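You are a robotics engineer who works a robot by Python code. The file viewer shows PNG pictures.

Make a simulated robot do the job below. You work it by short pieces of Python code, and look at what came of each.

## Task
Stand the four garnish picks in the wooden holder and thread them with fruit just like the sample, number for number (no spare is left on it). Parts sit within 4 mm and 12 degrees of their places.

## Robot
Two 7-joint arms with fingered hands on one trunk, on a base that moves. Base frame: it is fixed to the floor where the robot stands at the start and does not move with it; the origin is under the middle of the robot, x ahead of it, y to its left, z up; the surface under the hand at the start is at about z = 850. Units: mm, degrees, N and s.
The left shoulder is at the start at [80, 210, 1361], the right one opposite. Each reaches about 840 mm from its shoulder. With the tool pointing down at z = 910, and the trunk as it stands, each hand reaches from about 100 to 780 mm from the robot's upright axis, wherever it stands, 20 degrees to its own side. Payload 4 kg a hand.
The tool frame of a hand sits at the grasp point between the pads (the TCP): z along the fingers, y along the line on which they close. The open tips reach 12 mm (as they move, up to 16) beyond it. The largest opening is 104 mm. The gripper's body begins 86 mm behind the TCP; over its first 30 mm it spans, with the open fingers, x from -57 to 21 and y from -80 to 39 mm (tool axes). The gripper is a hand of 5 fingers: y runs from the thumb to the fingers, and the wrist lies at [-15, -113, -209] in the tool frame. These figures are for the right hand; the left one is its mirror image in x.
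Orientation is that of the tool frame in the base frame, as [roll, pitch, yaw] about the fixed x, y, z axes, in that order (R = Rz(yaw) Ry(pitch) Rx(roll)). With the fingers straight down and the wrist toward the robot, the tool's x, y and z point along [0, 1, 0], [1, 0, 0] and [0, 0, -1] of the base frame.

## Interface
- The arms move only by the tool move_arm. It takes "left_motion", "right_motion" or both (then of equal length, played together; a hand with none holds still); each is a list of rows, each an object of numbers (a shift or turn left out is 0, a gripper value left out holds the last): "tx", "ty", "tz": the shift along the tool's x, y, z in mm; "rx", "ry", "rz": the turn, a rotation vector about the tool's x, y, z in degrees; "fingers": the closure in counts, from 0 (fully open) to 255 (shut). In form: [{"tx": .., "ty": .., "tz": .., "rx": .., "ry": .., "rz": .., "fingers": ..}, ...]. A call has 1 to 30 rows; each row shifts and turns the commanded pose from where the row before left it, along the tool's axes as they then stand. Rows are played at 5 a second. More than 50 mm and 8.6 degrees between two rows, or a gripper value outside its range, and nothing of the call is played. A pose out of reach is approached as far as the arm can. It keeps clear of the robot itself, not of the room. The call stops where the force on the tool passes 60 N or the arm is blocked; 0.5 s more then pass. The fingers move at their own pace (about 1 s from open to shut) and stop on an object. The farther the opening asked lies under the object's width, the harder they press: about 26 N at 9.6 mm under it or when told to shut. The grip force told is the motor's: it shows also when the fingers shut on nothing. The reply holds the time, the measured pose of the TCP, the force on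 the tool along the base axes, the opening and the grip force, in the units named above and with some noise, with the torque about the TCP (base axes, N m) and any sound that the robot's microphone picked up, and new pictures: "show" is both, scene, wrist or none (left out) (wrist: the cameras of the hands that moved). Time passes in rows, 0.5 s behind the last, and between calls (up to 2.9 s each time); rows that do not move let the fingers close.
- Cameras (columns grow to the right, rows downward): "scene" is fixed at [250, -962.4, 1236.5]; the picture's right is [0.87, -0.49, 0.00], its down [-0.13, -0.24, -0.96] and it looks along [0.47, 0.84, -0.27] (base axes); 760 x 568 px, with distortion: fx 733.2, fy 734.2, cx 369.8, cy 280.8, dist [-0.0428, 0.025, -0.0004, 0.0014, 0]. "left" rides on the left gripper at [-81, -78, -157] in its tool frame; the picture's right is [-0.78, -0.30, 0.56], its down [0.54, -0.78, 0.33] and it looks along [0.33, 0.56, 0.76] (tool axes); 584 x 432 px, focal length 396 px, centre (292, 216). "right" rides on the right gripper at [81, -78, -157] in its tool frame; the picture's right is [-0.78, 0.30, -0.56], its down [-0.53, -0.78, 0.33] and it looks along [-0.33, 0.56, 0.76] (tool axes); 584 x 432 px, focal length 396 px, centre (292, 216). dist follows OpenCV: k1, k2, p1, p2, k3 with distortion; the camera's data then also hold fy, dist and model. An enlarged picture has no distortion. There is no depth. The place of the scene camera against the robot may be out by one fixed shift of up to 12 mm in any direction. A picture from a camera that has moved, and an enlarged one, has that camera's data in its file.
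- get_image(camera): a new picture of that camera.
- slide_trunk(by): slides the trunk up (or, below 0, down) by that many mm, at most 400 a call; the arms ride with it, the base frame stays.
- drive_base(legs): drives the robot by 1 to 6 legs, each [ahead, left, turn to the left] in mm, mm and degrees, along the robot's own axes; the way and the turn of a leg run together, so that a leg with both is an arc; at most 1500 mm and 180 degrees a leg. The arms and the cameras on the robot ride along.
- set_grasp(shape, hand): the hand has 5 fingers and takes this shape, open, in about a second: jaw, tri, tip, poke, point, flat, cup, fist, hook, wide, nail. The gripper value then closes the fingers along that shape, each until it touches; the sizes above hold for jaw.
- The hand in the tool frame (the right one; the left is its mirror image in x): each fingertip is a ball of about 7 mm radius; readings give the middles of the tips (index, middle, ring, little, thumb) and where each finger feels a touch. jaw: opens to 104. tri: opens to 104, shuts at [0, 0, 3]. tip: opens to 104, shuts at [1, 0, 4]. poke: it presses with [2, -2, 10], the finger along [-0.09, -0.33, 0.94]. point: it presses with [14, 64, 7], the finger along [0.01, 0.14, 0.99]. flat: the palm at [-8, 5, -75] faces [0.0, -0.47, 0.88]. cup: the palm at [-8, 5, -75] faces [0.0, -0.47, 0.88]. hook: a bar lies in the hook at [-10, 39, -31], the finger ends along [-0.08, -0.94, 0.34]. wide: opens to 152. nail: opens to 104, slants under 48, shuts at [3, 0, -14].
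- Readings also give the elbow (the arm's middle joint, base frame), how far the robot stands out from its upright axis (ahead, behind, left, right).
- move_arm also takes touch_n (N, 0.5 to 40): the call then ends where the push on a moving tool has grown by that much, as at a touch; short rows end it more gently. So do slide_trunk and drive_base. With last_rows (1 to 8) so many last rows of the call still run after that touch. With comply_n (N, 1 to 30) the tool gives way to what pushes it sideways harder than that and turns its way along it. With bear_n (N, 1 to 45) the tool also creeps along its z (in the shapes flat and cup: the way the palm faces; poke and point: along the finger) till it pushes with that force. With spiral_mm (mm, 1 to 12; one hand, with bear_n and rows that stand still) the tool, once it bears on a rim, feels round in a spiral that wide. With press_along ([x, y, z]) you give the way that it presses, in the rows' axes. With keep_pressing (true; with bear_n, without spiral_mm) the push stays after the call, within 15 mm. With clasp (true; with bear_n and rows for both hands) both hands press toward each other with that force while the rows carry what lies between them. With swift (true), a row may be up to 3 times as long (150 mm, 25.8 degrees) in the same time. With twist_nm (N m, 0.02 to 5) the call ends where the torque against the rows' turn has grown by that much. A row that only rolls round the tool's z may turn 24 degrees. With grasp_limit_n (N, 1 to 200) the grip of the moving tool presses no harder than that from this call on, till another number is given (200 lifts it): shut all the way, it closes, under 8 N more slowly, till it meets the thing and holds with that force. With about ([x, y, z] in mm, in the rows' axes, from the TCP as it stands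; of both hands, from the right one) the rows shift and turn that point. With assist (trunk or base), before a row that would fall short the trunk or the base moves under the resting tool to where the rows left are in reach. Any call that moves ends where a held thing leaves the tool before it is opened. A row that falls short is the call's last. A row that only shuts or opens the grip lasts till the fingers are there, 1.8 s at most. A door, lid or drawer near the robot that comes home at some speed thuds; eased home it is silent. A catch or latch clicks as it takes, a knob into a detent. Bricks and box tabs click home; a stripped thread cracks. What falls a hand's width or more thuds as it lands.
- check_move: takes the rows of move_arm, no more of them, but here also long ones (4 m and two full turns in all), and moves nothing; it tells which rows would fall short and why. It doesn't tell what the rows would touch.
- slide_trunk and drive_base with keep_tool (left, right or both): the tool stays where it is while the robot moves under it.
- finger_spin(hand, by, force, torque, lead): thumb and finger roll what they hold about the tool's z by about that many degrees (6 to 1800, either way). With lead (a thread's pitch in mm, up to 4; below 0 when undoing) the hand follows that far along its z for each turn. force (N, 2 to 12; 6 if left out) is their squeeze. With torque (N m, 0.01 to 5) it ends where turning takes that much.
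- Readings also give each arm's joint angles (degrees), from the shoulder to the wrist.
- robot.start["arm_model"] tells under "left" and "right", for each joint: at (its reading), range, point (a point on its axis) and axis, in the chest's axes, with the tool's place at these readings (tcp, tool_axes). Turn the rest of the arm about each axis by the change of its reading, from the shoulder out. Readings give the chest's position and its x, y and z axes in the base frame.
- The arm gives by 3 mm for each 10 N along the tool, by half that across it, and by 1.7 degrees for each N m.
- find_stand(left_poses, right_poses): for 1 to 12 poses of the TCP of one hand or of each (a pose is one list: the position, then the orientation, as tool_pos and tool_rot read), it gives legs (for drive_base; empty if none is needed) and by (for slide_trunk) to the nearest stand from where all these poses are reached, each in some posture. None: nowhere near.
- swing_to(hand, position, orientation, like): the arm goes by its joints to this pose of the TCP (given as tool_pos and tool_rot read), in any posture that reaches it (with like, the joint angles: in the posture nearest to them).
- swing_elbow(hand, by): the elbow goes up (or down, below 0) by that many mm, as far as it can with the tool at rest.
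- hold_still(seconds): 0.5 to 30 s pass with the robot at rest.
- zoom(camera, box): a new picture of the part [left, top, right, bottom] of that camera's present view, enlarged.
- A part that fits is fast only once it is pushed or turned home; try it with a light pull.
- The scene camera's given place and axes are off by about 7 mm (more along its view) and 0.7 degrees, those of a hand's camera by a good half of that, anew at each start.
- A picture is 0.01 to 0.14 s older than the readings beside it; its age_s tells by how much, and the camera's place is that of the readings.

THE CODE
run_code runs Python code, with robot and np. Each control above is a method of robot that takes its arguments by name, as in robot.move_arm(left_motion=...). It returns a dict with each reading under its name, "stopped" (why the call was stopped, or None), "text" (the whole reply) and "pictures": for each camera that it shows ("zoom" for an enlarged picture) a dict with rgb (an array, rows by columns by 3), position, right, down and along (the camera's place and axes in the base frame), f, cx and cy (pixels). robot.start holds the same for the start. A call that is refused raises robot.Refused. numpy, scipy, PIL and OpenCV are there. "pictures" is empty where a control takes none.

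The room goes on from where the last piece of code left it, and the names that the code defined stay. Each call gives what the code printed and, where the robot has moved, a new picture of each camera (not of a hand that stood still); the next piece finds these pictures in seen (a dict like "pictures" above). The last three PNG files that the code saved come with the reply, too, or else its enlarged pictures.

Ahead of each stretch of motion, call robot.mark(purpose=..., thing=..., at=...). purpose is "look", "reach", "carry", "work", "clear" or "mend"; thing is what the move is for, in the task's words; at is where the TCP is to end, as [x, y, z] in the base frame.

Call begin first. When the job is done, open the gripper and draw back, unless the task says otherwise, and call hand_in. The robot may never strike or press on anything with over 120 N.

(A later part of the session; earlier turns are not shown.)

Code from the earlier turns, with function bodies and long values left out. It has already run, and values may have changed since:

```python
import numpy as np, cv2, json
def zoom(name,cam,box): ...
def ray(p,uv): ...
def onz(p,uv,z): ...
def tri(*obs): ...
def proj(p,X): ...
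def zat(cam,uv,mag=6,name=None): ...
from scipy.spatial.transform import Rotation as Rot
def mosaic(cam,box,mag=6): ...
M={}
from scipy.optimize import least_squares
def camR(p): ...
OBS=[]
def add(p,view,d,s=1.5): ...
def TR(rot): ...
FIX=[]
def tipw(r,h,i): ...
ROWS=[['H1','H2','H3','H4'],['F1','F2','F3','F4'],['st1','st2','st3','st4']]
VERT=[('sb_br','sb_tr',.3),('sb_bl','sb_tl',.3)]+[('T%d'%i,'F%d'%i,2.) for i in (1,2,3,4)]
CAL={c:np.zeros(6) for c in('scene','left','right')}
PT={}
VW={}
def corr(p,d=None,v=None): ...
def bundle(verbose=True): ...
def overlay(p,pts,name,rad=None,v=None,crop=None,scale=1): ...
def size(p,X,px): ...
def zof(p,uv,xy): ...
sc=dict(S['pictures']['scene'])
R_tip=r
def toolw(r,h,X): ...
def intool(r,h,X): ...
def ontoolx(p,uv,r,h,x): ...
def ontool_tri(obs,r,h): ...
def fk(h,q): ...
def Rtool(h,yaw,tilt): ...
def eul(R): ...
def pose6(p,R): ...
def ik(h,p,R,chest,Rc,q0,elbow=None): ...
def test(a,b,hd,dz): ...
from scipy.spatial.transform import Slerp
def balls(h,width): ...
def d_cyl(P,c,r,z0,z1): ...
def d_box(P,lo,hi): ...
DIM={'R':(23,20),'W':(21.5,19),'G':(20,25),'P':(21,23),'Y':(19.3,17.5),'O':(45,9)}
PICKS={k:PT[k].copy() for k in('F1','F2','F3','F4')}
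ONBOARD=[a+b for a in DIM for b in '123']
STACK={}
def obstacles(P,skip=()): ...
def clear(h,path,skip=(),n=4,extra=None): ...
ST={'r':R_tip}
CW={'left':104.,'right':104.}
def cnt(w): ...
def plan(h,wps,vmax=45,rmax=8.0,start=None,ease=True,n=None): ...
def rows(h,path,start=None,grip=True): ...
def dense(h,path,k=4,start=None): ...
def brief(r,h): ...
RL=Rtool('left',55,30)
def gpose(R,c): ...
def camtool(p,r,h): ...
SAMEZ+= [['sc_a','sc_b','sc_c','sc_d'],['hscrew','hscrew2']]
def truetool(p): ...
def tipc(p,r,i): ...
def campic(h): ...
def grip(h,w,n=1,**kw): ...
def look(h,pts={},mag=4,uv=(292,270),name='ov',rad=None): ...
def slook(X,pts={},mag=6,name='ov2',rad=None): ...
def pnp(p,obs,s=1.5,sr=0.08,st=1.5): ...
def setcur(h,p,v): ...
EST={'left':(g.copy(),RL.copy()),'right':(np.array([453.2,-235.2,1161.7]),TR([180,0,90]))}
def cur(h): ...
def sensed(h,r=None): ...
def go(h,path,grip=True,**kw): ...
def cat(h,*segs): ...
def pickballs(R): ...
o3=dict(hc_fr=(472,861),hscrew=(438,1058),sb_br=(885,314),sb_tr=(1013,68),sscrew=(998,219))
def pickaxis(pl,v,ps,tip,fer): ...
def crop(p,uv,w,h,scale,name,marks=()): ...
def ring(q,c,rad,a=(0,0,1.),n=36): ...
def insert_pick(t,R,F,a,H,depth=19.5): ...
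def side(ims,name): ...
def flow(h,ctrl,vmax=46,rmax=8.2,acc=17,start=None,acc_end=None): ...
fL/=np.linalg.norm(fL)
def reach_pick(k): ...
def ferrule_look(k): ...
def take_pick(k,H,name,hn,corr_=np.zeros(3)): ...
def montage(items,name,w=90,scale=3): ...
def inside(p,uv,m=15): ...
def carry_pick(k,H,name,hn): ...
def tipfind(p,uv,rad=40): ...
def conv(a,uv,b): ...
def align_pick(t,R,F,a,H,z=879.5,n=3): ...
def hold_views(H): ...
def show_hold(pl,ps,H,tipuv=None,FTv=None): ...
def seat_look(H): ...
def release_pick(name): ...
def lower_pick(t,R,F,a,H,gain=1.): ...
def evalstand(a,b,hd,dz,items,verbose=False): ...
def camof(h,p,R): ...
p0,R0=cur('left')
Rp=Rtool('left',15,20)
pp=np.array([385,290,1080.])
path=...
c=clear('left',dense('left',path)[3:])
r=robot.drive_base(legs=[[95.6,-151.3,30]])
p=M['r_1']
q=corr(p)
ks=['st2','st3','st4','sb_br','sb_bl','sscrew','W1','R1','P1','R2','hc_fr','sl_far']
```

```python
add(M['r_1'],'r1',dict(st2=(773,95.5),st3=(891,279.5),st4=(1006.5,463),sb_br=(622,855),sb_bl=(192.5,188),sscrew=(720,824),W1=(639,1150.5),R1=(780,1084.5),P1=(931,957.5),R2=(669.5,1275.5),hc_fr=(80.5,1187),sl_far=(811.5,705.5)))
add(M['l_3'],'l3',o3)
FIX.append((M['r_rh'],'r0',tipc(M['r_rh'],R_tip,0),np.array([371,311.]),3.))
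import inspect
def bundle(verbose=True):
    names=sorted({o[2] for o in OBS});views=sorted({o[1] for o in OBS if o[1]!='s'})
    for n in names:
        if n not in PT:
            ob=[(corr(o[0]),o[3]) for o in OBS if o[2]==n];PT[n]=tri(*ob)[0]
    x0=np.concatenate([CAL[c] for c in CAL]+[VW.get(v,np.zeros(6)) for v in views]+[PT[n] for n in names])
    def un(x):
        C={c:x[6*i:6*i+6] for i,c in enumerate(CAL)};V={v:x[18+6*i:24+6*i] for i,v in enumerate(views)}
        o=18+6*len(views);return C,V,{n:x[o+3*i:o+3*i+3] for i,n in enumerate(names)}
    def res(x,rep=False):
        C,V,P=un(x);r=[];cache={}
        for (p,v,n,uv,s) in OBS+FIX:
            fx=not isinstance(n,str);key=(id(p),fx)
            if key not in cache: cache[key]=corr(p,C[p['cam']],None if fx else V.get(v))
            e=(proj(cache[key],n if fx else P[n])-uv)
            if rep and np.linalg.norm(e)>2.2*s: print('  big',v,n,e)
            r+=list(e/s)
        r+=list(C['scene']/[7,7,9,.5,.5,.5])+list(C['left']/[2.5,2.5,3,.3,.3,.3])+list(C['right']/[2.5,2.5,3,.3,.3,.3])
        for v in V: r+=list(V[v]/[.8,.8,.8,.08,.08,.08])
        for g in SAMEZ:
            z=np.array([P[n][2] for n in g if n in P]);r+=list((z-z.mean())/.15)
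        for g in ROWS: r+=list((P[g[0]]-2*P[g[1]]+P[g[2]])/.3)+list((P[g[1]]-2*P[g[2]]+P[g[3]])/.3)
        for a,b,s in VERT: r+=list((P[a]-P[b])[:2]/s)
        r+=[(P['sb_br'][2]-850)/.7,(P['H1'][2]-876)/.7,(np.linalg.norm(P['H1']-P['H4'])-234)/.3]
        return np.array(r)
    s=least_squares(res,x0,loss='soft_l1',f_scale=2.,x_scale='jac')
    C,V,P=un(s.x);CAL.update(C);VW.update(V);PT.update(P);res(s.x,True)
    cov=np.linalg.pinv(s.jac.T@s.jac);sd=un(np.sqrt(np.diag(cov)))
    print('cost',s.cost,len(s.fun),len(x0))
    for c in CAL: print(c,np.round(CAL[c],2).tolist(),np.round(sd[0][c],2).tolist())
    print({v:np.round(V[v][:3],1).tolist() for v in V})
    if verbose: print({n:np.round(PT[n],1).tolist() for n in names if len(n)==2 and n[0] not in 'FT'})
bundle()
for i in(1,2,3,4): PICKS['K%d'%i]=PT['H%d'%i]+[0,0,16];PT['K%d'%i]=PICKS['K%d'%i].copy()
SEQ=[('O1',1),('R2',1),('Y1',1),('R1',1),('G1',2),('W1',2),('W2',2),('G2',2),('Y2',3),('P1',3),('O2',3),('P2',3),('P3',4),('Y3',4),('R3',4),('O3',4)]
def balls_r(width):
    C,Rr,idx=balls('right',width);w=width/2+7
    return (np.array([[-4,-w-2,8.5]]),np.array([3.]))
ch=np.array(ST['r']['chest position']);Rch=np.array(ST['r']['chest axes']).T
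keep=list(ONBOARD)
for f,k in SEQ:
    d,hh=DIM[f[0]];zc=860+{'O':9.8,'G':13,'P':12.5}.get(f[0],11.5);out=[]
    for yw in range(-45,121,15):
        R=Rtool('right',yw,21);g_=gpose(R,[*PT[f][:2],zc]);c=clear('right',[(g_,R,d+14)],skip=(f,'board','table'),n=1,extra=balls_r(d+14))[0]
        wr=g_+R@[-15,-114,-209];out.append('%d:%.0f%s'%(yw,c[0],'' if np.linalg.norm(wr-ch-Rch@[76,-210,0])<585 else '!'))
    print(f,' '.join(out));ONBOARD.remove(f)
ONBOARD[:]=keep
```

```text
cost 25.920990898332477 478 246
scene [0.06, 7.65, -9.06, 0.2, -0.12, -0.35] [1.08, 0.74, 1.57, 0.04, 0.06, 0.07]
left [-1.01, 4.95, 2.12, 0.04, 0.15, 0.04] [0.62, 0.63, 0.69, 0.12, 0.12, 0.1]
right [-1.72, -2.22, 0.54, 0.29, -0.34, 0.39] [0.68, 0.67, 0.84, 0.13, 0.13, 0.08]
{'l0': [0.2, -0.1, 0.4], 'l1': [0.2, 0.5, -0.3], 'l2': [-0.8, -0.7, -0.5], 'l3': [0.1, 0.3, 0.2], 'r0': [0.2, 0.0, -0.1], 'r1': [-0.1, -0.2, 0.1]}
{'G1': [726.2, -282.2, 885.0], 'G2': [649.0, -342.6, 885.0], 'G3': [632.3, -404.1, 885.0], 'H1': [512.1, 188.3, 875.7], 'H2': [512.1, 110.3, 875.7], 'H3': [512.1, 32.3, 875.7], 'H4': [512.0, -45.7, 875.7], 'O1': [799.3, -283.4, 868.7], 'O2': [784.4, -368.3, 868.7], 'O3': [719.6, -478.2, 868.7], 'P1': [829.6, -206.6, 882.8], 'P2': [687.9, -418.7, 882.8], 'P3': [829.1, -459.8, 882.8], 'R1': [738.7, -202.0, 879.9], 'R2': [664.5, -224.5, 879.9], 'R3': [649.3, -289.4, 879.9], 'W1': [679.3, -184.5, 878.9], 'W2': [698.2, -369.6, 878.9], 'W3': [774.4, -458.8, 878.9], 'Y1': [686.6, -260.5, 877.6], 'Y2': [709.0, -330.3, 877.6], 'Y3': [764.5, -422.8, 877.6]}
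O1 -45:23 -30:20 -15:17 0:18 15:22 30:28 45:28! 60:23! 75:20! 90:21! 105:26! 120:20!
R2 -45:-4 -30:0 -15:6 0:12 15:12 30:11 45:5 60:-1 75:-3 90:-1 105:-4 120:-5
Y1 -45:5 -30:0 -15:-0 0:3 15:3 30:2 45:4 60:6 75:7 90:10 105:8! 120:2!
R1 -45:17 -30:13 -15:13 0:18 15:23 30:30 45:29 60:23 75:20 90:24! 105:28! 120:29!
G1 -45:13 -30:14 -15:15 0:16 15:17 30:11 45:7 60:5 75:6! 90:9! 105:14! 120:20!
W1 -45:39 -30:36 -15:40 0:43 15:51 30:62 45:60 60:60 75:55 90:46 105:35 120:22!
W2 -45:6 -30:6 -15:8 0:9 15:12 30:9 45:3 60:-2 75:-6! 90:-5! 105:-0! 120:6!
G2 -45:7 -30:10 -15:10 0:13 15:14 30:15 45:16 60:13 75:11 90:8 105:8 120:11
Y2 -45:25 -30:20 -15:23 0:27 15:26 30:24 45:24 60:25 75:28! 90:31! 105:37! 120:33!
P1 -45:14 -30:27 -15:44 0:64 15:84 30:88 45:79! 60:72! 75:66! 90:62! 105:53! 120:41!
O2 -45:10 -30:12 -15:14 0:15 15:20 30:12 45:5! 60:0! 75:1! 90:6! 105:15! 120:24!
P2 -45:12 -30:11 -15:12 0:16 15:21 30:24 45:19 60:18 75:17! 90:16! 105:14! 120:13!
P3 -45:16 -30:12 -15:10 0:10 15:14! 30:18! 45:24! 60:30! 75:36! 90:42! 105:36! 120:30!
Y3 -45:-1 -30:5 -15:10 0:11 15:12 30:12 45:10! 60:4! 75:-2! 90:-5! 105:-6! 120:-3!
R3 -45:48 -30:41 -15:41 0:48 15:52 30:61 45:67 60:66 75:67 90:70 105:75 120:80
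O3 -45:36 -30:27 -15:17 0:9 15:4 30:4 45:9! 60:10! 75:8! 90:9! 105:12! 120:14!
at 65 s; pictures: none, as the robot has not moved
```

```python
YAW=dict(O1=30,R2=22,Y1=84,R1=55,G1=17,W1=75,W2=15,G2=50,Y2=44,P1=25,O2=15,P2=40,P3=-10,Y3=2,R3=20,O3=-12)
NAME=dict(O='orange slice',R='red cherry',Y='yellow cube',G='green olive',W='white onion',P='purple grape')
TILT={f:21 for f in YAW};TILT.update(O2=12,O3=12)
ZB=859.8
def zc(f): return ZB+{'O':9.3,'G':13,'P':12.3}.get(f[0],11.3)
def opening(f): return {'O':55,'Y':31}.get(f[0],DIM[f[0]][0]+11)
def armclear(path):
    ch=np.array(ST['r']['chest position']);Rc=np.array(ST['r']['chest axes']).T;sh=ch+Rc@[76,-210,0];q=np.array(ST['r']['right_joint angles']);worst=(999,);q6=0;q4=999;em=0
    for i,(p,R,w) in enumerate(path):
        q,e,E,m=ik('right',p,R,ch,Rc,q,sh+Rc@[0,-40,-400]);W=p+R@[-15,-114,-209];P=np.array([E+(W-E)*t for t in np.linspace(0,1,12)])
        for k,d in obstacles(P).items(): worst=min(worst,(round(float(d.min()-55)),k,i))
        q6=min(q6,q[5]);q4=min(q4,q[3]);em=max(em,e)
    return worst,'q6 %.0f q4 %.0f err %.0f'%(q6,q4,em)
f='O1';RG=Rtool('right',YAW[f],TILT[f]);g=gpose(RG,[*PT[f][:2],zc(f)+5])
p0,R0=cur('right');CW['right']=104.
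path=flow('right',[(p0+[30,-60,-40],Rtool('right',30,5),90),(g+[-30,20,130],RG,62),(g+[0,0,40],RG,opening(f)),(g,RG,opening(f))],acc=14,acc_end=8)
c=clear('right',dense('right',path));print(len(path),c,armclear(path));print(robot.check_move(right_motion=rows('right',path))['text'])
assert c[0][0]>2
robot.mark(purpose='reach',thing='orange slice for pick 1',at=(g-[0,0,5]).tolist())
r=go('right',path)
def fruit_look(f,mag=3):
    p=zat('right',(288,272),mag)[0];t,R=sensed('right');tt,RR=truetool(p);q=corr(p,v=np.r_[t-tt,0,0,0]);return p,q,t,R
p,q,t,R=fruit_look(f)
crop(p,(292,216),584,432,1,'ov',[ring(q,PT[f],4),ring(q,PT[f],22.5)]+[proj(q,t+R@np.array(r['right_fingertips'][i])) for i in(0,4)]);print(proj(q,PT[f]))
s=slook(PT[f]+[0,0,20],{f:PT[f]})
```

```text
13 [(5.8, 'O1', 51, 1), (7.2, 'board', 51, 1), (17.2, 'table', 51, 1), (29.1, 'G1', 44, 1)] ((135, 'P2', 12), 'q6 -114 q4 38 err 0')
every row is in reach
right fingertips at the last pose, as now bent (base frame): [[849.0, -256.0, 877.0], [809.0, -309.0, 920.0], [814.0, -326.0, 922.0], [820.0, -338.0, 924.0], [747.0, -315.0, 877.0]]
t 68.2 stop None pos [799.2, -285.2, 877.9] rot [-180.0, -20.9, 120.1] F [0.9, 0.6, 0.3] w 53.9 grip 0.1 tips [0.8, 34.3, 4.2] [0.6, -34.4, 2.6] elbow [466.7, -310.7, 1113.1] q [44.9, 38.4, 8.1, 39.4, 37.9, -71.6, -55.9]
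  >> right joints allow a turn about the tool's z of: [130.0, -20.0]
  sensed [ 799.5 -285.   878.4] err [-0.5 -0.5  0.9] [-0.08, -0.06, 0.08]
[293.5 298.3]
at 68 s; pictures: scene, right, ov.png, ov2.png
```

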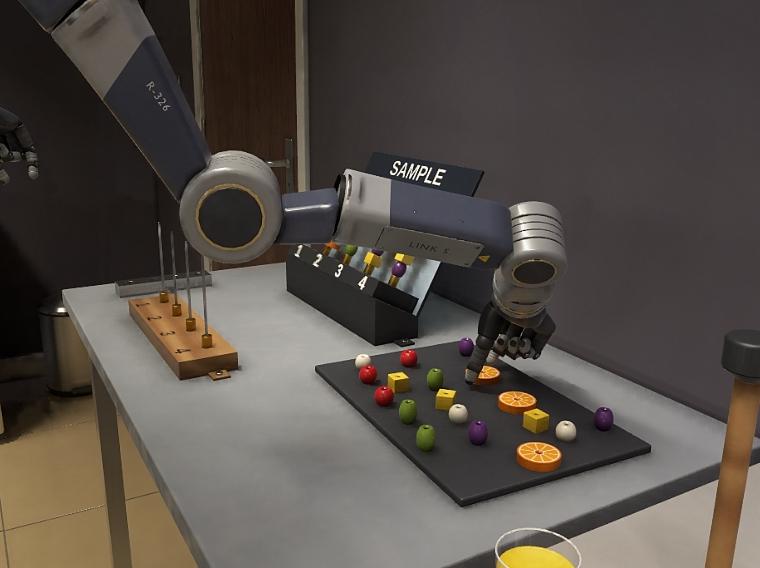

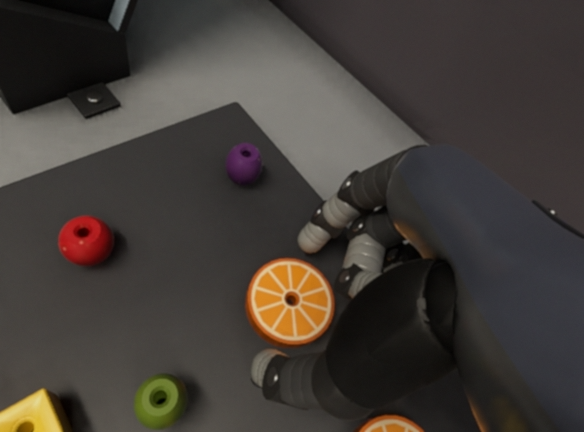

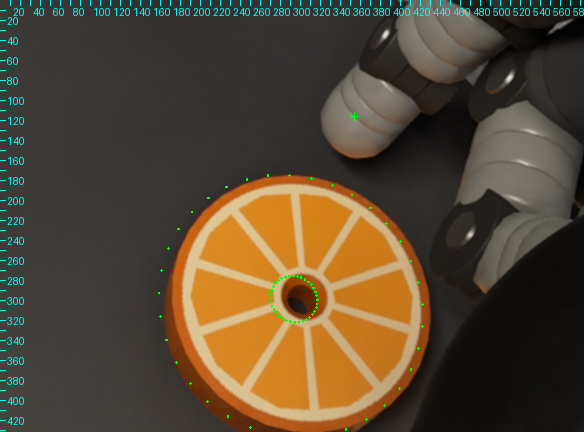

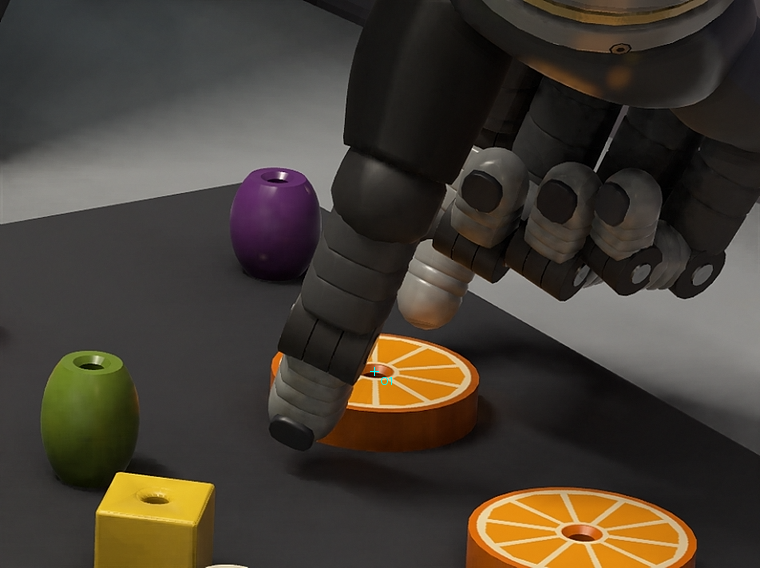

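```python
from scipy.ndimage import map_coordinates
def findhole(q,f,X,axis=(0,0,1.),span=45):
    """pixel of the centre of the fruit's top face, by edge rings round the bore"""
    img=q['rgb'].astype(np.float32);X=np.array(X,float);a=np.array(axis,float);c0=proj(q,X)
    if f[0]=='O': g=img[...,2];rs=[(4.0,0,1.),(20.7,0,-.7)]
    else: g=np.log(img.sum(2)+25);rs=[(2.65,1.3,1.)]
    g=cv2.GaussianBlur(g,(0,0),1.2)
    prs=[(ring(q,X-a*dz,r_+.35,a,48),ring(q,X-a*dz,r_-.35,a,48),w) for r_,dz,w in rs]
    def score(D):
        s=0
        for o,i,w in prs:
            v=lambda P:map_coordinates(g,[P[None,:,1]+D[:,1,None],P[None,:,0]+D[:,0,None]],order=1,mode='nearest')
            d=(v(o)-v(i))*np.sign(w);s=s+abs(w)*(np.sign(d)*np.sqrt(np.abs(d))).mean(1)
        return s
    gr=np.arange(-span,span+1,1.5);D=np.array(np.meshgrid(gr,gr)).reshape(2,-1).T;b=D[np.argmax(score(D))]
    gr=np.arange(-2,2.01,.25);D=b+np.array(np.meshgrid(gr,gr)).reshape(2,-1).T;s=score(D);b=D[np.argmax(s)]
    return c0+b,float(s.max())
uv,s_=findhole(q,f,PT[f]);Xo=onz(q,uv,ZB+DIM[f[0]][1]);print(uv,s_,Xo,PT[f])
crop(p,uv,300,300,2,'ov',[ring(q,Xo,4),ring(q,Xo,22.5),uv])
others={k:findhole(corr(pp_),k,PT[k],span=15)[0] for pp_ in [mosaic('right',[40,120,280,432],3)] for k in('P1','R1','G1')}
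pp_=mosaic('right',[40,120,280,432],3);v=pnp(pp_,{**others,'O1':conv(p,uv,pp_)},st=1.)
print(truetool(pp_)[0]+v[:3],t)
```

```text
[303.8 296.1] 15.534875963200442 [ 801.  -284.2  868.8] [ 799.3 -283.4  868.7]
pnp [-1.6, 0.59, -1.18, -0.01, 0.03, -0.01] res [-0.0, 0.4, 0.9, 0.4, -1.2, 0.0, -0.0, -0.5]
[ 798.2 -284.1  877.7] [ 799.5 -285.   878.4]
at 68 s; pictures: ov.png
```

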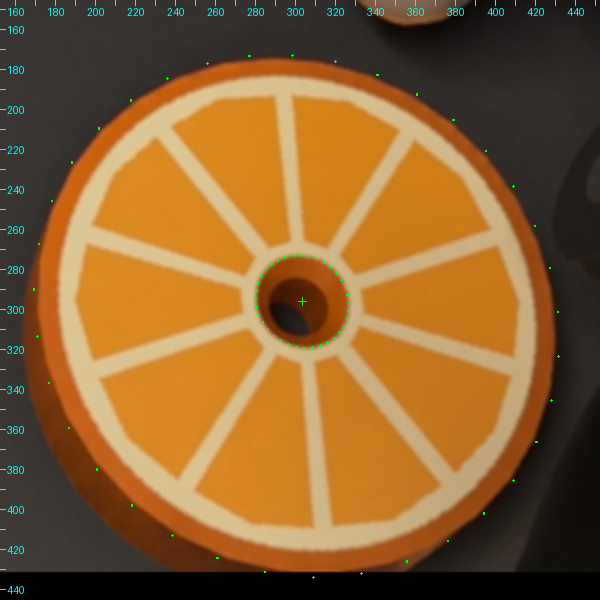

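```python
BM=np.array([0.5,0,3.4])
t=truetool(pp_)[0]+v[:3];EST['right']=(t,R)
def gp(R,f,z): return np.array([PT[f][0],PT[f][1],z])-R@BM
print(gp(R,f,ZB+9.3)-t)
path=[(gp(R,f,ZB+z),R,52) for z in(13,11.3,10,9,8.2,7.5)]
r=go('right',path,touch_n=1.5)
s=slook(PT[f]+[0,0,20],{f:PT[f]})
```

```text
[ 2.  -0.7 -5.6]
t 69.8 stop stopped in row 6 (right hand): the force on the tool changed by as much as was asked; the commanded pose now lies on the row's line, as far along as the tool got pos [802.6, -287.4, 872.4] rot [-179.8, -20.9, 120.1] F [-0.6, 0.7, 0.6] w 52.8 grip 0.1 tips [1.1, 33.1, 4.5] [-0.9, -33.8, 1.8] elbow [468.8, -312.0, 1115.9] q [45.0, 39.7, 8.1, 36.5, 38.0, -70.4, -56.9]
  >> right_touch: [-, -, -, -, [-5.3, -37.5, 12.0]]
  >> right joints allow a turn about the tool's z of: [120.0, -20.0]
  >> stopped in row 6 (right hand): the force on the tool changed by as much as was asked; the commanded pose now lies on the row's line, as far along as the tool got
  sensed [ 802.  -286.4  872.8] err [ 1.8 -1.6  2.5] [0.01, 0.12, 0.07]
at 70 s; pictures: scene, right, ov2.png
```

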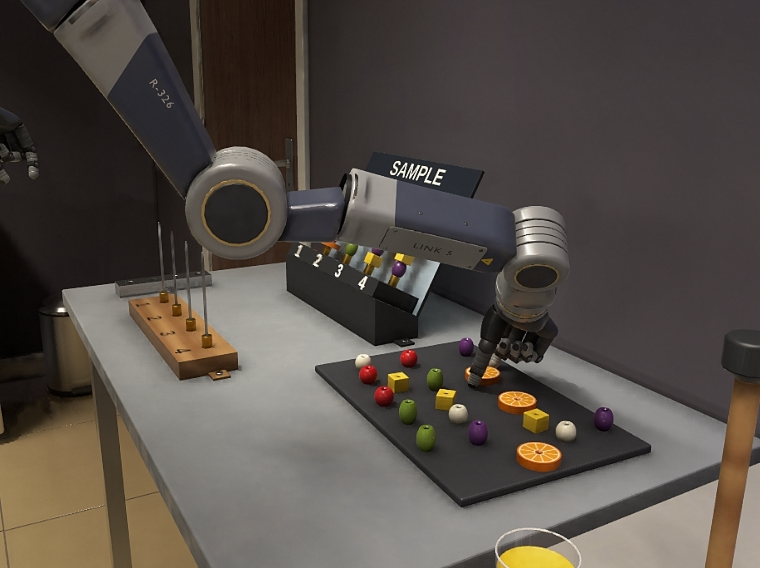

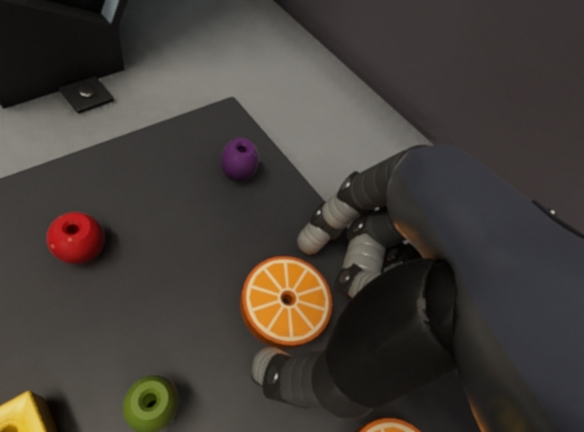

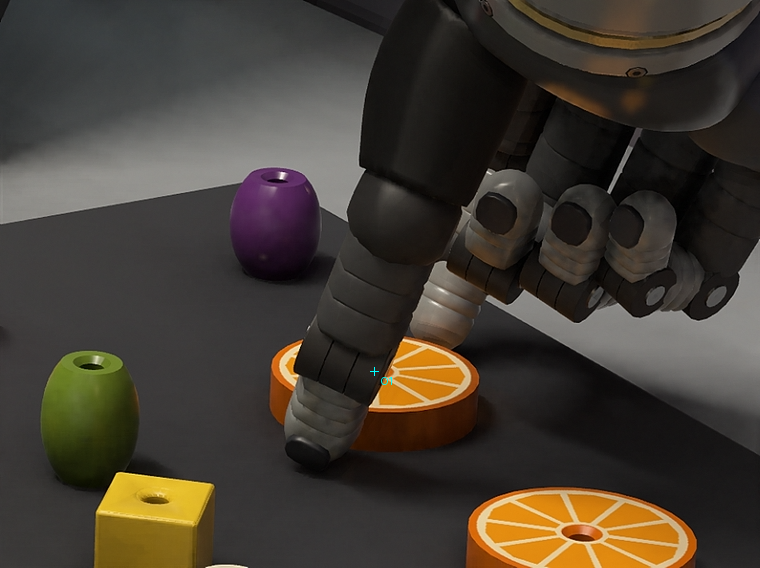

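```python
def handmask(width):
    """outline of the right hand in its camera (native pixels), from the ball model"""
    m=np.zeros((432,584),np.uint8);C,Rr,idx=balls('right',width);c=corr(camof('right',np.zeros(3),np.eye(3)))
    for X,r_,i in zip(C,Rr,idx):
        if i>=8: continue
        z=(X-c['position'])@c['along']
        if z>30: u=proj(c,X);cv2.circle(m,(int(u[0]),int(u[1])),int(396*(r_+3.5)/z*1.1),255,-1)
    cv2.fillPoly(m,[np.array([(385,150),(440,140),(584,225),(584,432),(470,432),(400,300)])],255)
    return m
def locate_board(f,show=True,extra=None):
    r=ST['r'];t,R=sensed('right');nat=corr(camof('right',t,R));hm=handmask(r['right_gripper_width']);obs=[];it=[];base=None
    for k in [f]+[k for k in ONBOARD if k!=f]:
        u=proj(nat,PT[k])
        if not(18<u[0]<566 and 18<u[1]<414) or (k!=f and hm[int(u[1]),int(u[0])]) or len(obs)>=7: continue
        p=zat('right',u,3)[0];tt,_=truetool(p);q=corr(p,v=np.r_[t-tt,0,0,0]);uv,sc_=findhole(q,k,PT[k],span=27)
        if base is None: base=p
        obs.append((k,conv(p,uv,base)));it.append((p,uv,k+' %.2f'%sc_,[uv,ring(q,PT[k],4)+uv-proj(q,PT[k])]))
    v=pnp(base,obs,st=1.,s=1.2);tt,RR=truetool(base);tt=tt+v[:3];RR=Rot.from_rotvec(np.radians(v[3:])).as_matrix()@RR
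    Xo=onz(corr(base,v=v),obs[0][1],PT[f][2])
    if show: montage(it,'ov',w=90,scale=2)
    print('tool',tt,'sensed-tool',t-tt,'fruit',Xo,Xo-PT[f],[k for k,_ in obs]);return tt,RR,Xo
t,R,Xo=locate_board(f);d=Xo-(t+R@BM);print('offset',d,'in tool',R.T@(d*[1,1,0]))
```

```text
pnp [0.09, 0.52, -1.03, -0.02, -0.01, -0.02] res [0.5, -0.8, 0.7, 0.5, -1.1, -0.1, 0.0, 0.5]
tool [ 801.5 -284.9  872.2] sensed-tool [ 0.5 -1.5  0.6] fruit [ 799.2 -283.4  868.7] [-0.2 -0.   0. ] ['O1', 'R1', 'G1', 'P1']
offset [-1.5  0.  -0.5] in tool [ 0.7 -1.3  0.3]
at 70 s; pictures: ov.png
```

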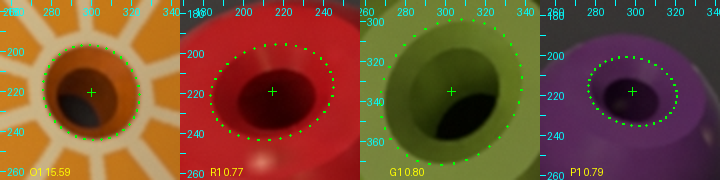

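```python
EST['right']=(t,R)
r=grip('right',0,grasp_limit_n=6)
p,q,t2,R2=fruit_look(f);crop(p,(292,250),420,360,1,'ov',[])
s=slook(PT[f]+[0,0,20],{f:PT[f]})
```

```text
t 71.9 stop None pos [800.7, -286.9, 873.5] rot [-179.8, -20.9, 120.1] F [0.4, -0.5, 0.3] w 36.4 grip 2.5 tips [-0.4, 24.6, 3.9] [-0.1, -27.5, 3.6] elbow [467.6, -310.4, 1113.9] q [45.0, 39.0, 8.2, 37.6, 38.0, -70.8, -56.7]
  >> left_mean force: [0.12, 0.28, -0.03]
  >> right_mean force: [-0.27, 0.09, 0.35]
  >> right_touch: [[0.1, 19.9, 4.2], -, -, -, [-0.2, -22.3, 4.5]]
  >> right joints allow a turn about the tool's z of: [120.0, -20.0]
at 72 s; pictures: scene, right, ov.png, ov2.png
```

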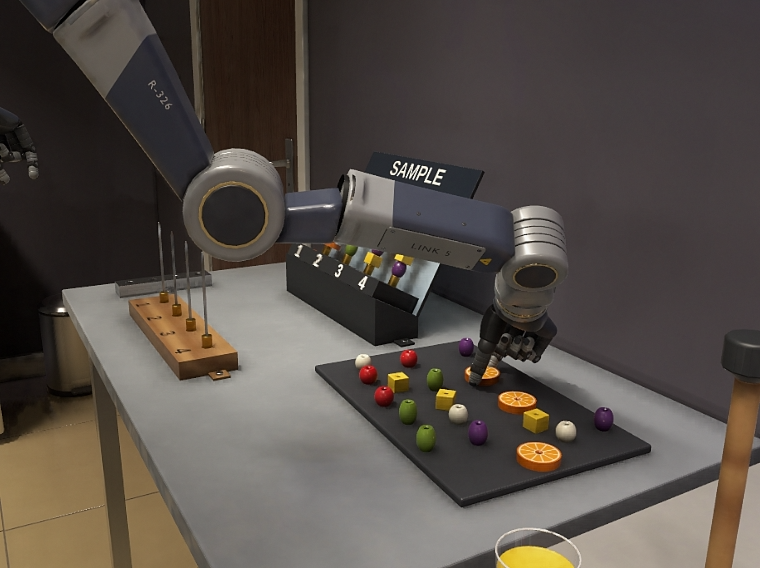

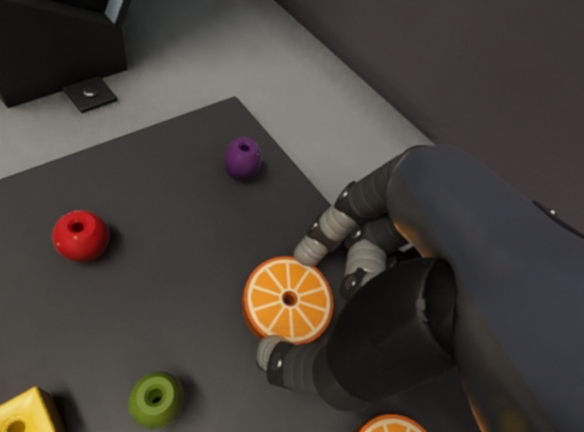

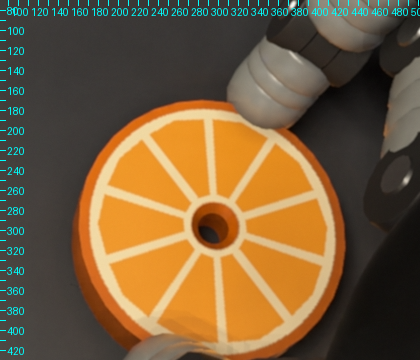

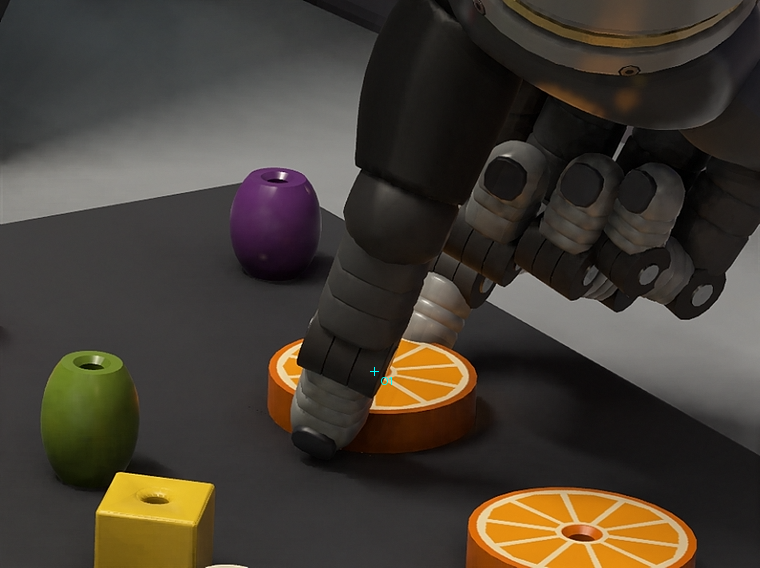

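```python
HELD={}
def note_held(f):
    t,R,Xo=locate_board(f,show=False);EST['right']=(t,R)
    HELD.update(f=f,top=R.T@(Xo-t),ax=R.T@np.array([0,0,1.]));print('top in tool',HELD['top']);ONBOARD.remove(f)
PYAW={1:90,2:90,3:90,4:0}
def tipof(k): return PICKS['K%d'%k]+[0,0,116]
def fruitballs(f):
    d,hh=DIM[f[0]];c=HELD['top']-HELD['ax']*hh/2
    if f[0]=='O':
        e=np.cross(HELD['ax'],[0,1,0]);C=[c+17.5*(np.cos(a)*e+np.sin(a)*np.array([0,1,0])) for a in np.linspace(0,6.28,12)];return np.array(C+[c]),np.full(13,4.6)
    return np.array([c]),np.array([max(d,hh)/2])
def carry_fruit(f,k,yaw=None,wait=1):
    d,hh=DIM[f[0]];p0,R0=cur('right');RP=Rot.from_euler('z',(PYAW[k] if yaw is None else yaw)-YAW[f],degrees=True).as_matrix()@R0
    side=RP[:,0]*[1,1,0];side/=np.linalg.norm(side)   # toward the index side
    so=32 if f[0]=='O' else 19
    e=tipof(k)-side*so+[0,0,hh+11]-RP@HELD['top'];sl=Slerp([0,1],Rot.from_matrix(np.array([R0,RP])));Rm=lambda a:sl(a).as_matrix()
    if k<4: mid=[(np.array([min(p0[0],700)*.6+e[0]*.4+10,min(p0[1]*.55+e[1]*.45,-110),1010]),Rm(.6),0),(e+[34,-40,8],Rm(.95),0),(e-side*10+[0,-2,2],RP,0)]
    else: mid=[(p0*.5+e*.5+[0,-20,65],Rm(.6),0),(e-side*22+[12,-8,6],Rm(.95),0),(e-side*6+[0,0,1],RP,0)]
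    path=[(p0,R0,0.)]*wait+flow('right',[(p0+[0,0,12],R0,0),(p0+[0,0,38],R0,0),(p0+[-12,10,85],Rm(.15),0)]+mid+[(e,RP,0)],acc=13,acc_end=8)
    c=clear('right',[(a,b,d) for a,b,_ in dense('right',path)][4*wait+5:],extra=fruitballs(f),skip=('board','table'));ac=armclear(path);print(len(path),c,ac)
    ck=robot.check_move(right_motion=rows('right',path,grip=False))['text'].split('\n')[0];print(ck)
    assert c[0][0]>2 and ac[0][0]>10 and ck.startswith('every row')
    robot.mark(purpose='carry',thing='%s to pick %d'%(NAME[f[0]],k),at=(PICKS['K%d'%k]+[0,0,stackh(k)+hh]-RP@HELD['top']).tolist())
    return go('right',path,grip=False)
def stackh(k): return sum(DIM[x[0]][1] for x in STACK.get('K%d'%k,[]))
note_held(f)
r=carry_fruit(f,1,wait=2)
```

```text
pnp [-0.89, -0.6, 0.03, -0.06, -0.02, 0.03] res [3.7, -8.5, 0.5, 1.2, -2.0, 0.4, -0.6, 1.0]
tool [ 799.3 -285.   873.4] sensed-tool [ 1.2 -0.7  0. ] fruit [ 797.9 -284.1  868.7] [-1.5 -0.7  0. ] ['O1', 'R1', 'G1', 'P1']
top in tool [-0.2 -0.8  4.9]
21 [(15.2, 'K1s', 70, 99), (32.2, 'G1', 0, 1), (42.5, 'O2', 0, 99), (45.2, 'P1', 0, 0)] ((98, 'K4s', 20), 'q6 -98 q4 38 err 0')
every row is in reach
t 77.2 stop None pos [549.8, 187.4, 1033.9] rot [-179.9, -20.9, 179.8] F [-0.7, 0.2, -0.6] w 36.5 grip 6.6 tips [-0.1, 24.2, 3.4] [-0.1, -27.5, 3.6] elbow [457.2, -150.4, 1132.3] q [-9.1, 44.3, -13.4, 60.9, 46.8, -84.6, -29.3]
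  >> right_touch: [[-1.7, 20.1, 3.4], -, -, -, [-1.4, -21.8, 5.5]]
  >> right joints allow a turn about the tool's z of: [140.0, -50.0]
  sensed [ 550.1  187.5 1034.2] err [ 4.5 -1.6  1.8] [0.02, 0.04, -0.27]
at 77 s; pictures: scene, right, 376_zoom.png, 377_zoom.png, 378_zoom.png
```

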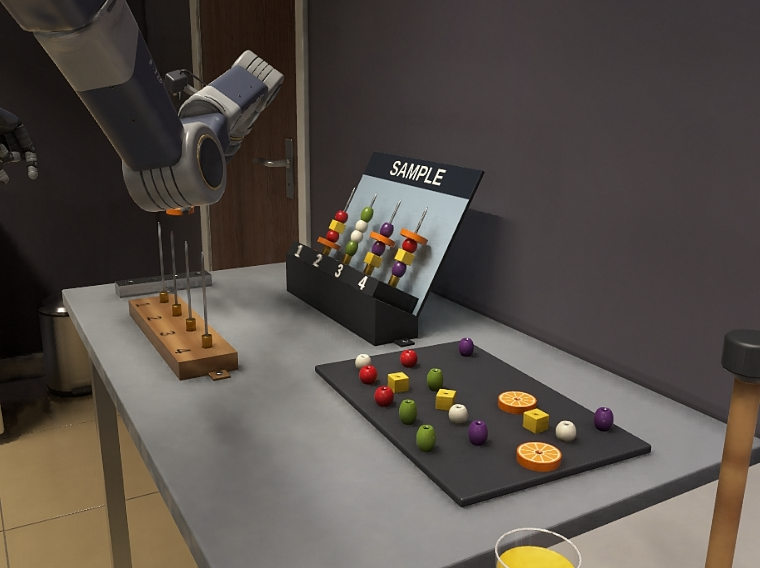

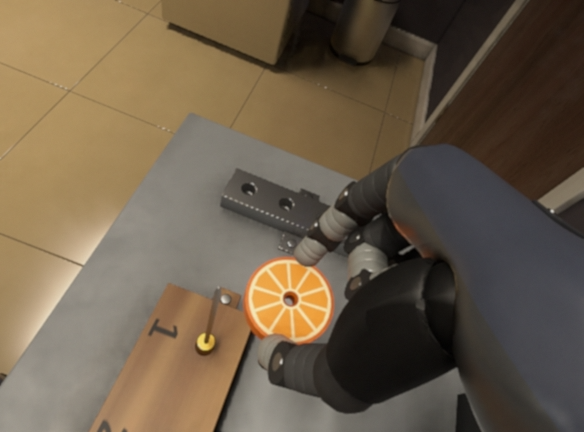

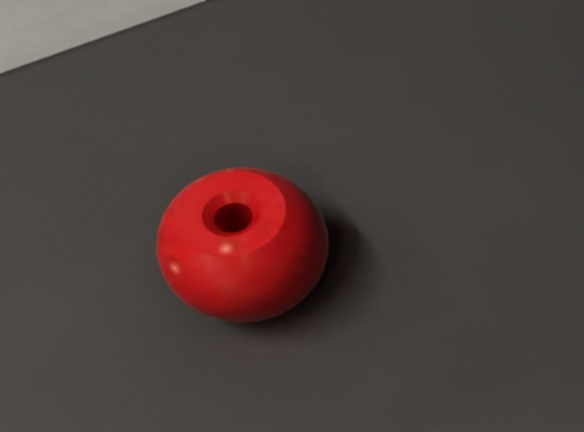

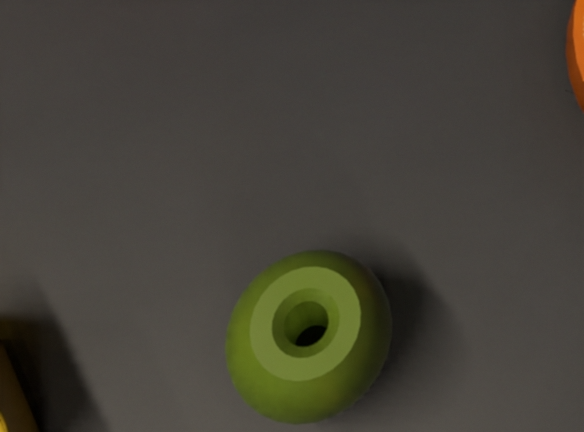

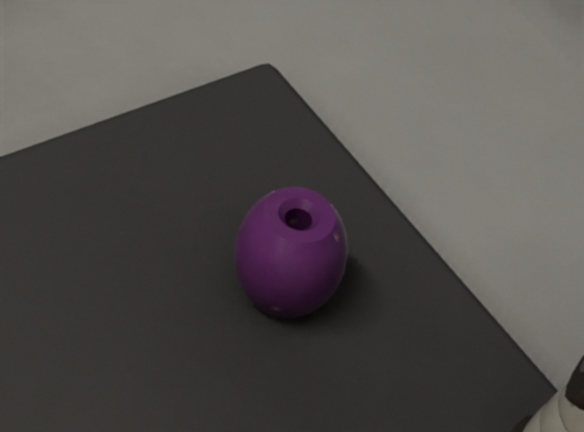

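```python
def hover_look(k,mag=4):
    f=HELD['f'];t,R=sensed('right');nat=corr(camof('right',t,R));T=tipof(k)
    def view(X,m=mag):
        p=zat('right',proj(nat,X),m)[0];return corr(p,v=np.r_[t-truetool(p)[0],0,0,0])
    X=t+R@HELD['top'];qh=view(X,3 if f[0]=='O' else mag);uv,s_=findhole(qh,f,X,R@HELD['ax'],span=36)
    o,d=ray(qh,uv);n=R@HELD['ax'];Xh=o+d*((X-o)@n)/(d@n)
    return dict(t=t,R=R,qh=qh,uv=uv,Xh=Xh,qt=view(T),qf=view(PICKS['K%d'%k]+[0,0,stackh(k)]),T=T,n=n,k=k)
L=hover_look(1)
a1=crop(L['qh'],L['uv'],300,300,1,None,[ring(L['qh'],L['Xh'],4,L['n']),ring(L['qh'],L['Xh'],22,L['n'])])
a2=crop(L['qt'],proj(L['qt'],L['T']),100,100,3,None,[proj(L['qt'],L['T'])])
a3=crop(L['qf'],proj(L['qf'],PICKS['K1']),100,100,3,None,[ring(L['qf'],PICKS['K1'],7)])
ps=zat('scene',proj(corr(sc),tipof(1)+[20,0,10]),6)[0];qs=corr(ps)
a4=crop(ps,proj(qs,tipof(1)+[25,0,12]),300,300,1,None,[proj(qs,tipof(1)),ring(qs,L['Xh']-L['n']*9,22)])
side([a1,a2,a3,a4],'ov');print(L['Xh'],L['R'].T@(L['Xh']-L['t']),proj(L['qt'],L['T']),proj(L['qf'],PICKS['K1']))
```

```text
[ 549.   186.8 1029.5] [-0.6 -0.7  4.8] [292.1 216.2] [291.6 216.4]
at 77 s; pictures: ov.png
```

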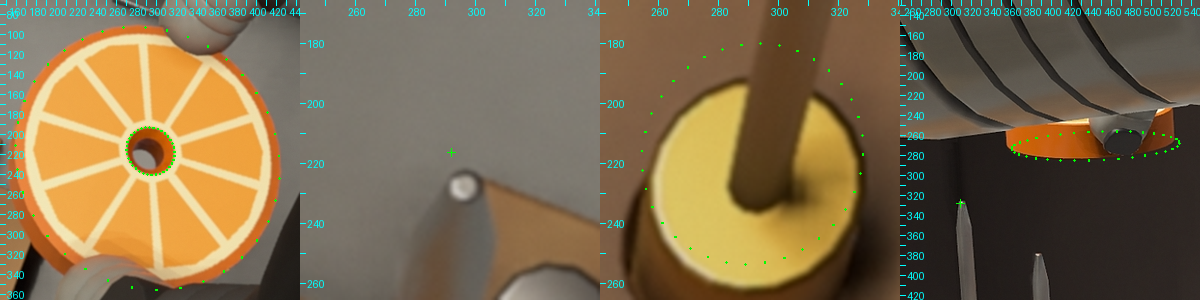

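```python
def findtip(q,X,span=30):
    g=q['rgb'].astype(np.float32).min(2);c=proj(q,X);z=(X-q['position'])@q['along'];s=q['f']*0.45/z
    d=cv2.GaussianBlur(g,(0,0),s*.8)-cv2.GaussianBlur(g,(0,0),s*1.7)
    x0,y0=int(c[0]-span),int(c[1]-span);w=d[y0:y0+2*span,x0:x0+2*span];y,x=np.unravel_index(np.argmax(w),w.shape)
    return np.array([x0+x,y0+y],float),float(w.max())
uvt,s_=findtip(L['qt'],L['T']);To=onz(L['qt'],uvt,L['T'][2]);print(uvt,s_,To)
t,R=L['t'],L['R'];EST['right']=(t,R);HELD['top']=R.T@(L['Xh']-t);hh=9
Bh=L['Xh']-L['n']*hh;d=To-Bh;print(d)
path=flow('right',[(t+d*[.5,.5,0]+[0,0,-1],R,0),(t+d*[1,1,0]+[0,0,-3],R,0),(t+d+[0,0,3.5],R,0)],acc=8,acc_end=5)
r=go('right',path,grip=False)
ps=zat('scene',proj(corr(sc),tipof(1)),6)[0];qs=corr(ps)
a4=crop(ps,proj(qs,tipof(1)+[0,0,6]),240,160,3,'ov',[proj(qs,tipof(1)),ring(qs,tipof(1)+[0,0,3.5],22)])
```

```text
[295. 228.] 29.519432067871094 [ 513.1  186.9 1007.7]
[-35.8   0.1 -12.8]
t 78.7 stop None pos [511.4, 187.3, 1024.9] rot [-179.9, -20.9, 179.8] F [0.5, 0.3, 1.0] w 36.5 grip 5.4 tips [-0.1, 24.2, 3.4] [0.2, -26.9, 3.0] elbow [436.4, -157.8, 1116.0] q [-11.1, 38.7, -14.5, 68.2, 45.1, -83.7, -25.4]
  >> right_touch: [[-1.0, 19.7, 3.8], -, -, -, [-1.4, -22.2, 5.2]]
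  >> right joints allow a turn about the tool's z of: [150.0, -60.0]
  sensed [ 511.9  187.2 1024.8] err [-2.4 -0.4 -0.1] [-0.01, 0.01, 0.01]
at 79 s; pictures: scene, right, ov.png
```

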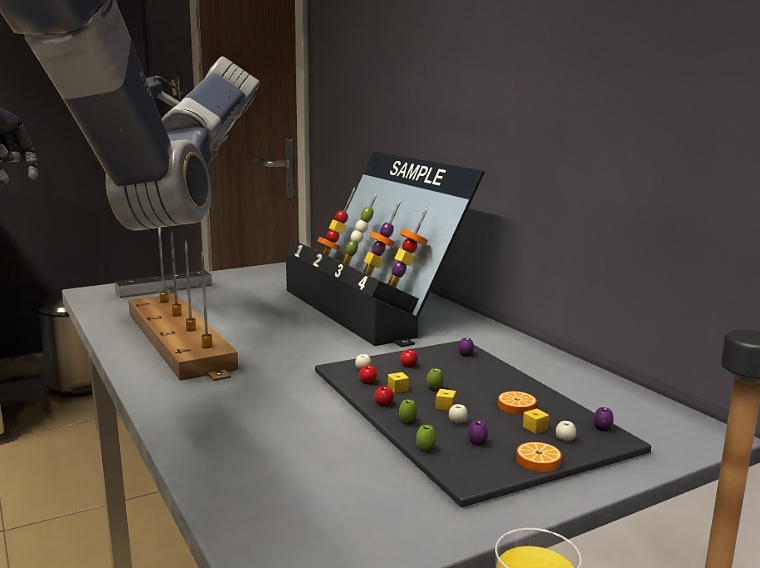

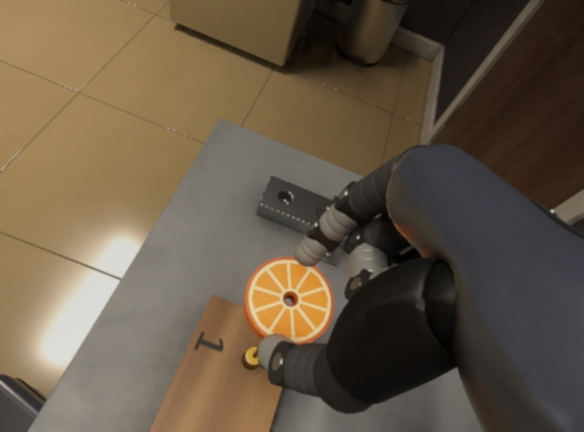

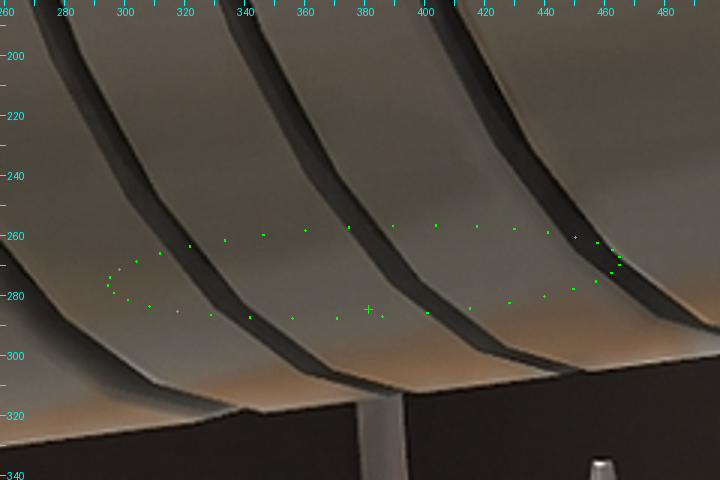

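```python
p=mosaic('right',[170,160,320,390],4);t,R=sensed('right');q=corr(p,v=np.r_[t-truetool(p)[0],0,0,0])
ks=['hc_nl','sc_a','sc_b','K1']
montage([(p,proj(q,PT[k]),k,[proj(q,PT[k])]+([ring(q,PT[k],7)] if k=='K1' else [])) for k in ks],'ov',w=100,scale=3);print({k:proj(q,PT[k]) for k in ks},{k:PT[k] for k in ks})
```

```text
{'hc_nl': array([163.2, 533. ]), 'sc_a': array([406.8,  56.5]), 'sc_b': array([358.3, 169.5]), 'K1': array([335.4, 773.9])} {'hc_nl': array([462.1, 225.4, 875.7]), 'sc_a': array([467.8, 370.9, 871.7]), 'sc_b': array([468.2, 331.8, 871.7]), 'K1': array([512.1, 188.3, 891.7])}
at 79 s; pictures: ov.png
```

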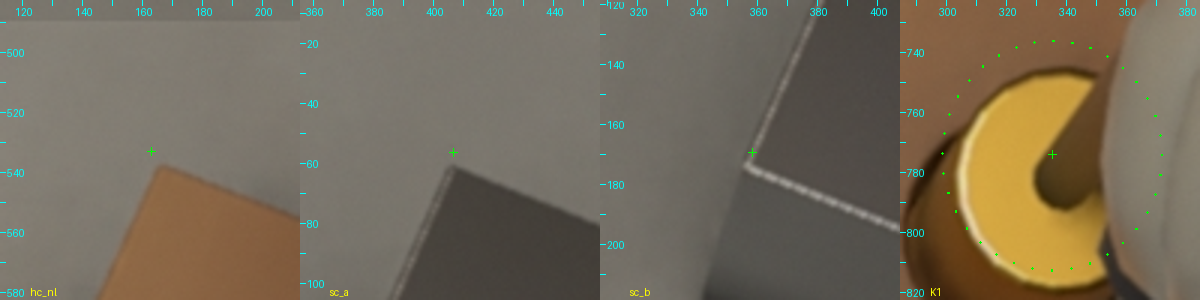

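```python
Fb=onz(L['qf'],(292.5,227),891.7);Fn=onz(q,(339,781.5),891.7);Tn=To+(Fn-Fb)
Xh=t+R@HELD['top'];print(Fb,Fn,Tn,Xh,'offset',Tn-Xh)
v=pnp(p,dict(hc_nl=(166,537.5),sc_a=(406.5,60.5),sc_b=(356,174)),st=1.);tp=truetool(p)[0]+v[:3];print(tp,t,'abs offset',tipof(1)+[.5,0,0]-(tp+R@HELD['top']))
```

```text
[513.1 186.5 891.7] [513.3 187.3 891.7] [ 513.3  187.7 1007.7] [ 510.7  186.5 1020.2] offset [  2.6   1.1 -12.4]
pnp [-0.77, 0.37, 0.85, 0.04, 0.03, -0.03] res [-2.3, -0.1, 0.2, 0.0, 2.3, -0.4]
[ 511.6  187.6 1025.6] [ 511.9  187.2 1024.8] abs offset [  2.2   1.4 -13.2]
at 79 s; pictures: none, as the robot has not moved
```

```python
def thread(k,t,R,d,gap,touch=3.,over=1.2):
    """d: sideways correction; gap: fruit's underside above the tip"""
    EST['right']=(t.copy(),R.copy());d=np.array([d[0],d[1],0.]);total=gap+116-stackh(k)
    zs=[max(0.5,gap-6)] if gap<8 else [(gap-5)*.5,gap-5]
    ks=[1.] if gap<8 else [.75,1.]
    z=zs[-1]
    while z<gap+9: z+=2.5;zs.append(z)
    n=max(1,int(np.ceil((total-6-z)/5.)));n=min(n,30-len(zs)-4);zs+=list(np.linspace(z,total-6,n+1)[1:])+[total-3,total-1.2,total,total+over]
    ks+=[1.]*(len(zs)-len(ks))
    return go('right',[(t+d*kk-[0,0,z],R,0.) for z,kk in zip(zs,ks)],grip=False,touch_n=touch)
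r=thread(1,t,R,(2.7,1.2),3.8)
def seat_fruit(k):
    f=HELD['f'];hh=DIM[f[0]][1];B=PICKS['K%d'%k]+[0,0,stackh(k)]
    ps=zat('scene',proj(corr(sc),B+[0,0,25]),6)[0];qs=corr(ps);rr={'O':22,'Y':9.6}.get(f[0],5.7)
    t,R=sensed('right');print('underside above its seat',(t+R@HELD['top'])[2]-hh-B[2])
    crop(ps,proj(qs,B+[0,0,25]),360,340,2,'ov',[ring(qs,B,rr),ring(qs,B+[0,0,hh],rr)])
seat_fruit(1)
```

```text
t 83.6 stop stopped in row 23 (right hand): the held thing left the tool; the commanded pose is now the measured one pos [515.0, 190.1, 937.0] rot [-179.9, -20.9, 179.8] F [-0.2, -0.5, 0.9] w 17.9 grip 0.0 tips [0.9, 15.1, 4.8] [-0.2, -16.0, 2.2] elbow [423.3, -168.0, 1104.9] q [-12.1, 35.6, -14.1, 55.6, 46.3, -72.1, -35.9]
  >> right joints allow a turn about the tool's z of: [130.0, -40.0]
  >> stopped in row 23 (right hand): the held thing left the tool; the commanded pose is now the measured one
  sensed [514.  190.  936.8] err [-0.6  1.6 32.9] [-0.01, 0.01, -0.04]
underside above its seat 31.36603500340118
at 84 s; pictures: scene, right, ov.png
```

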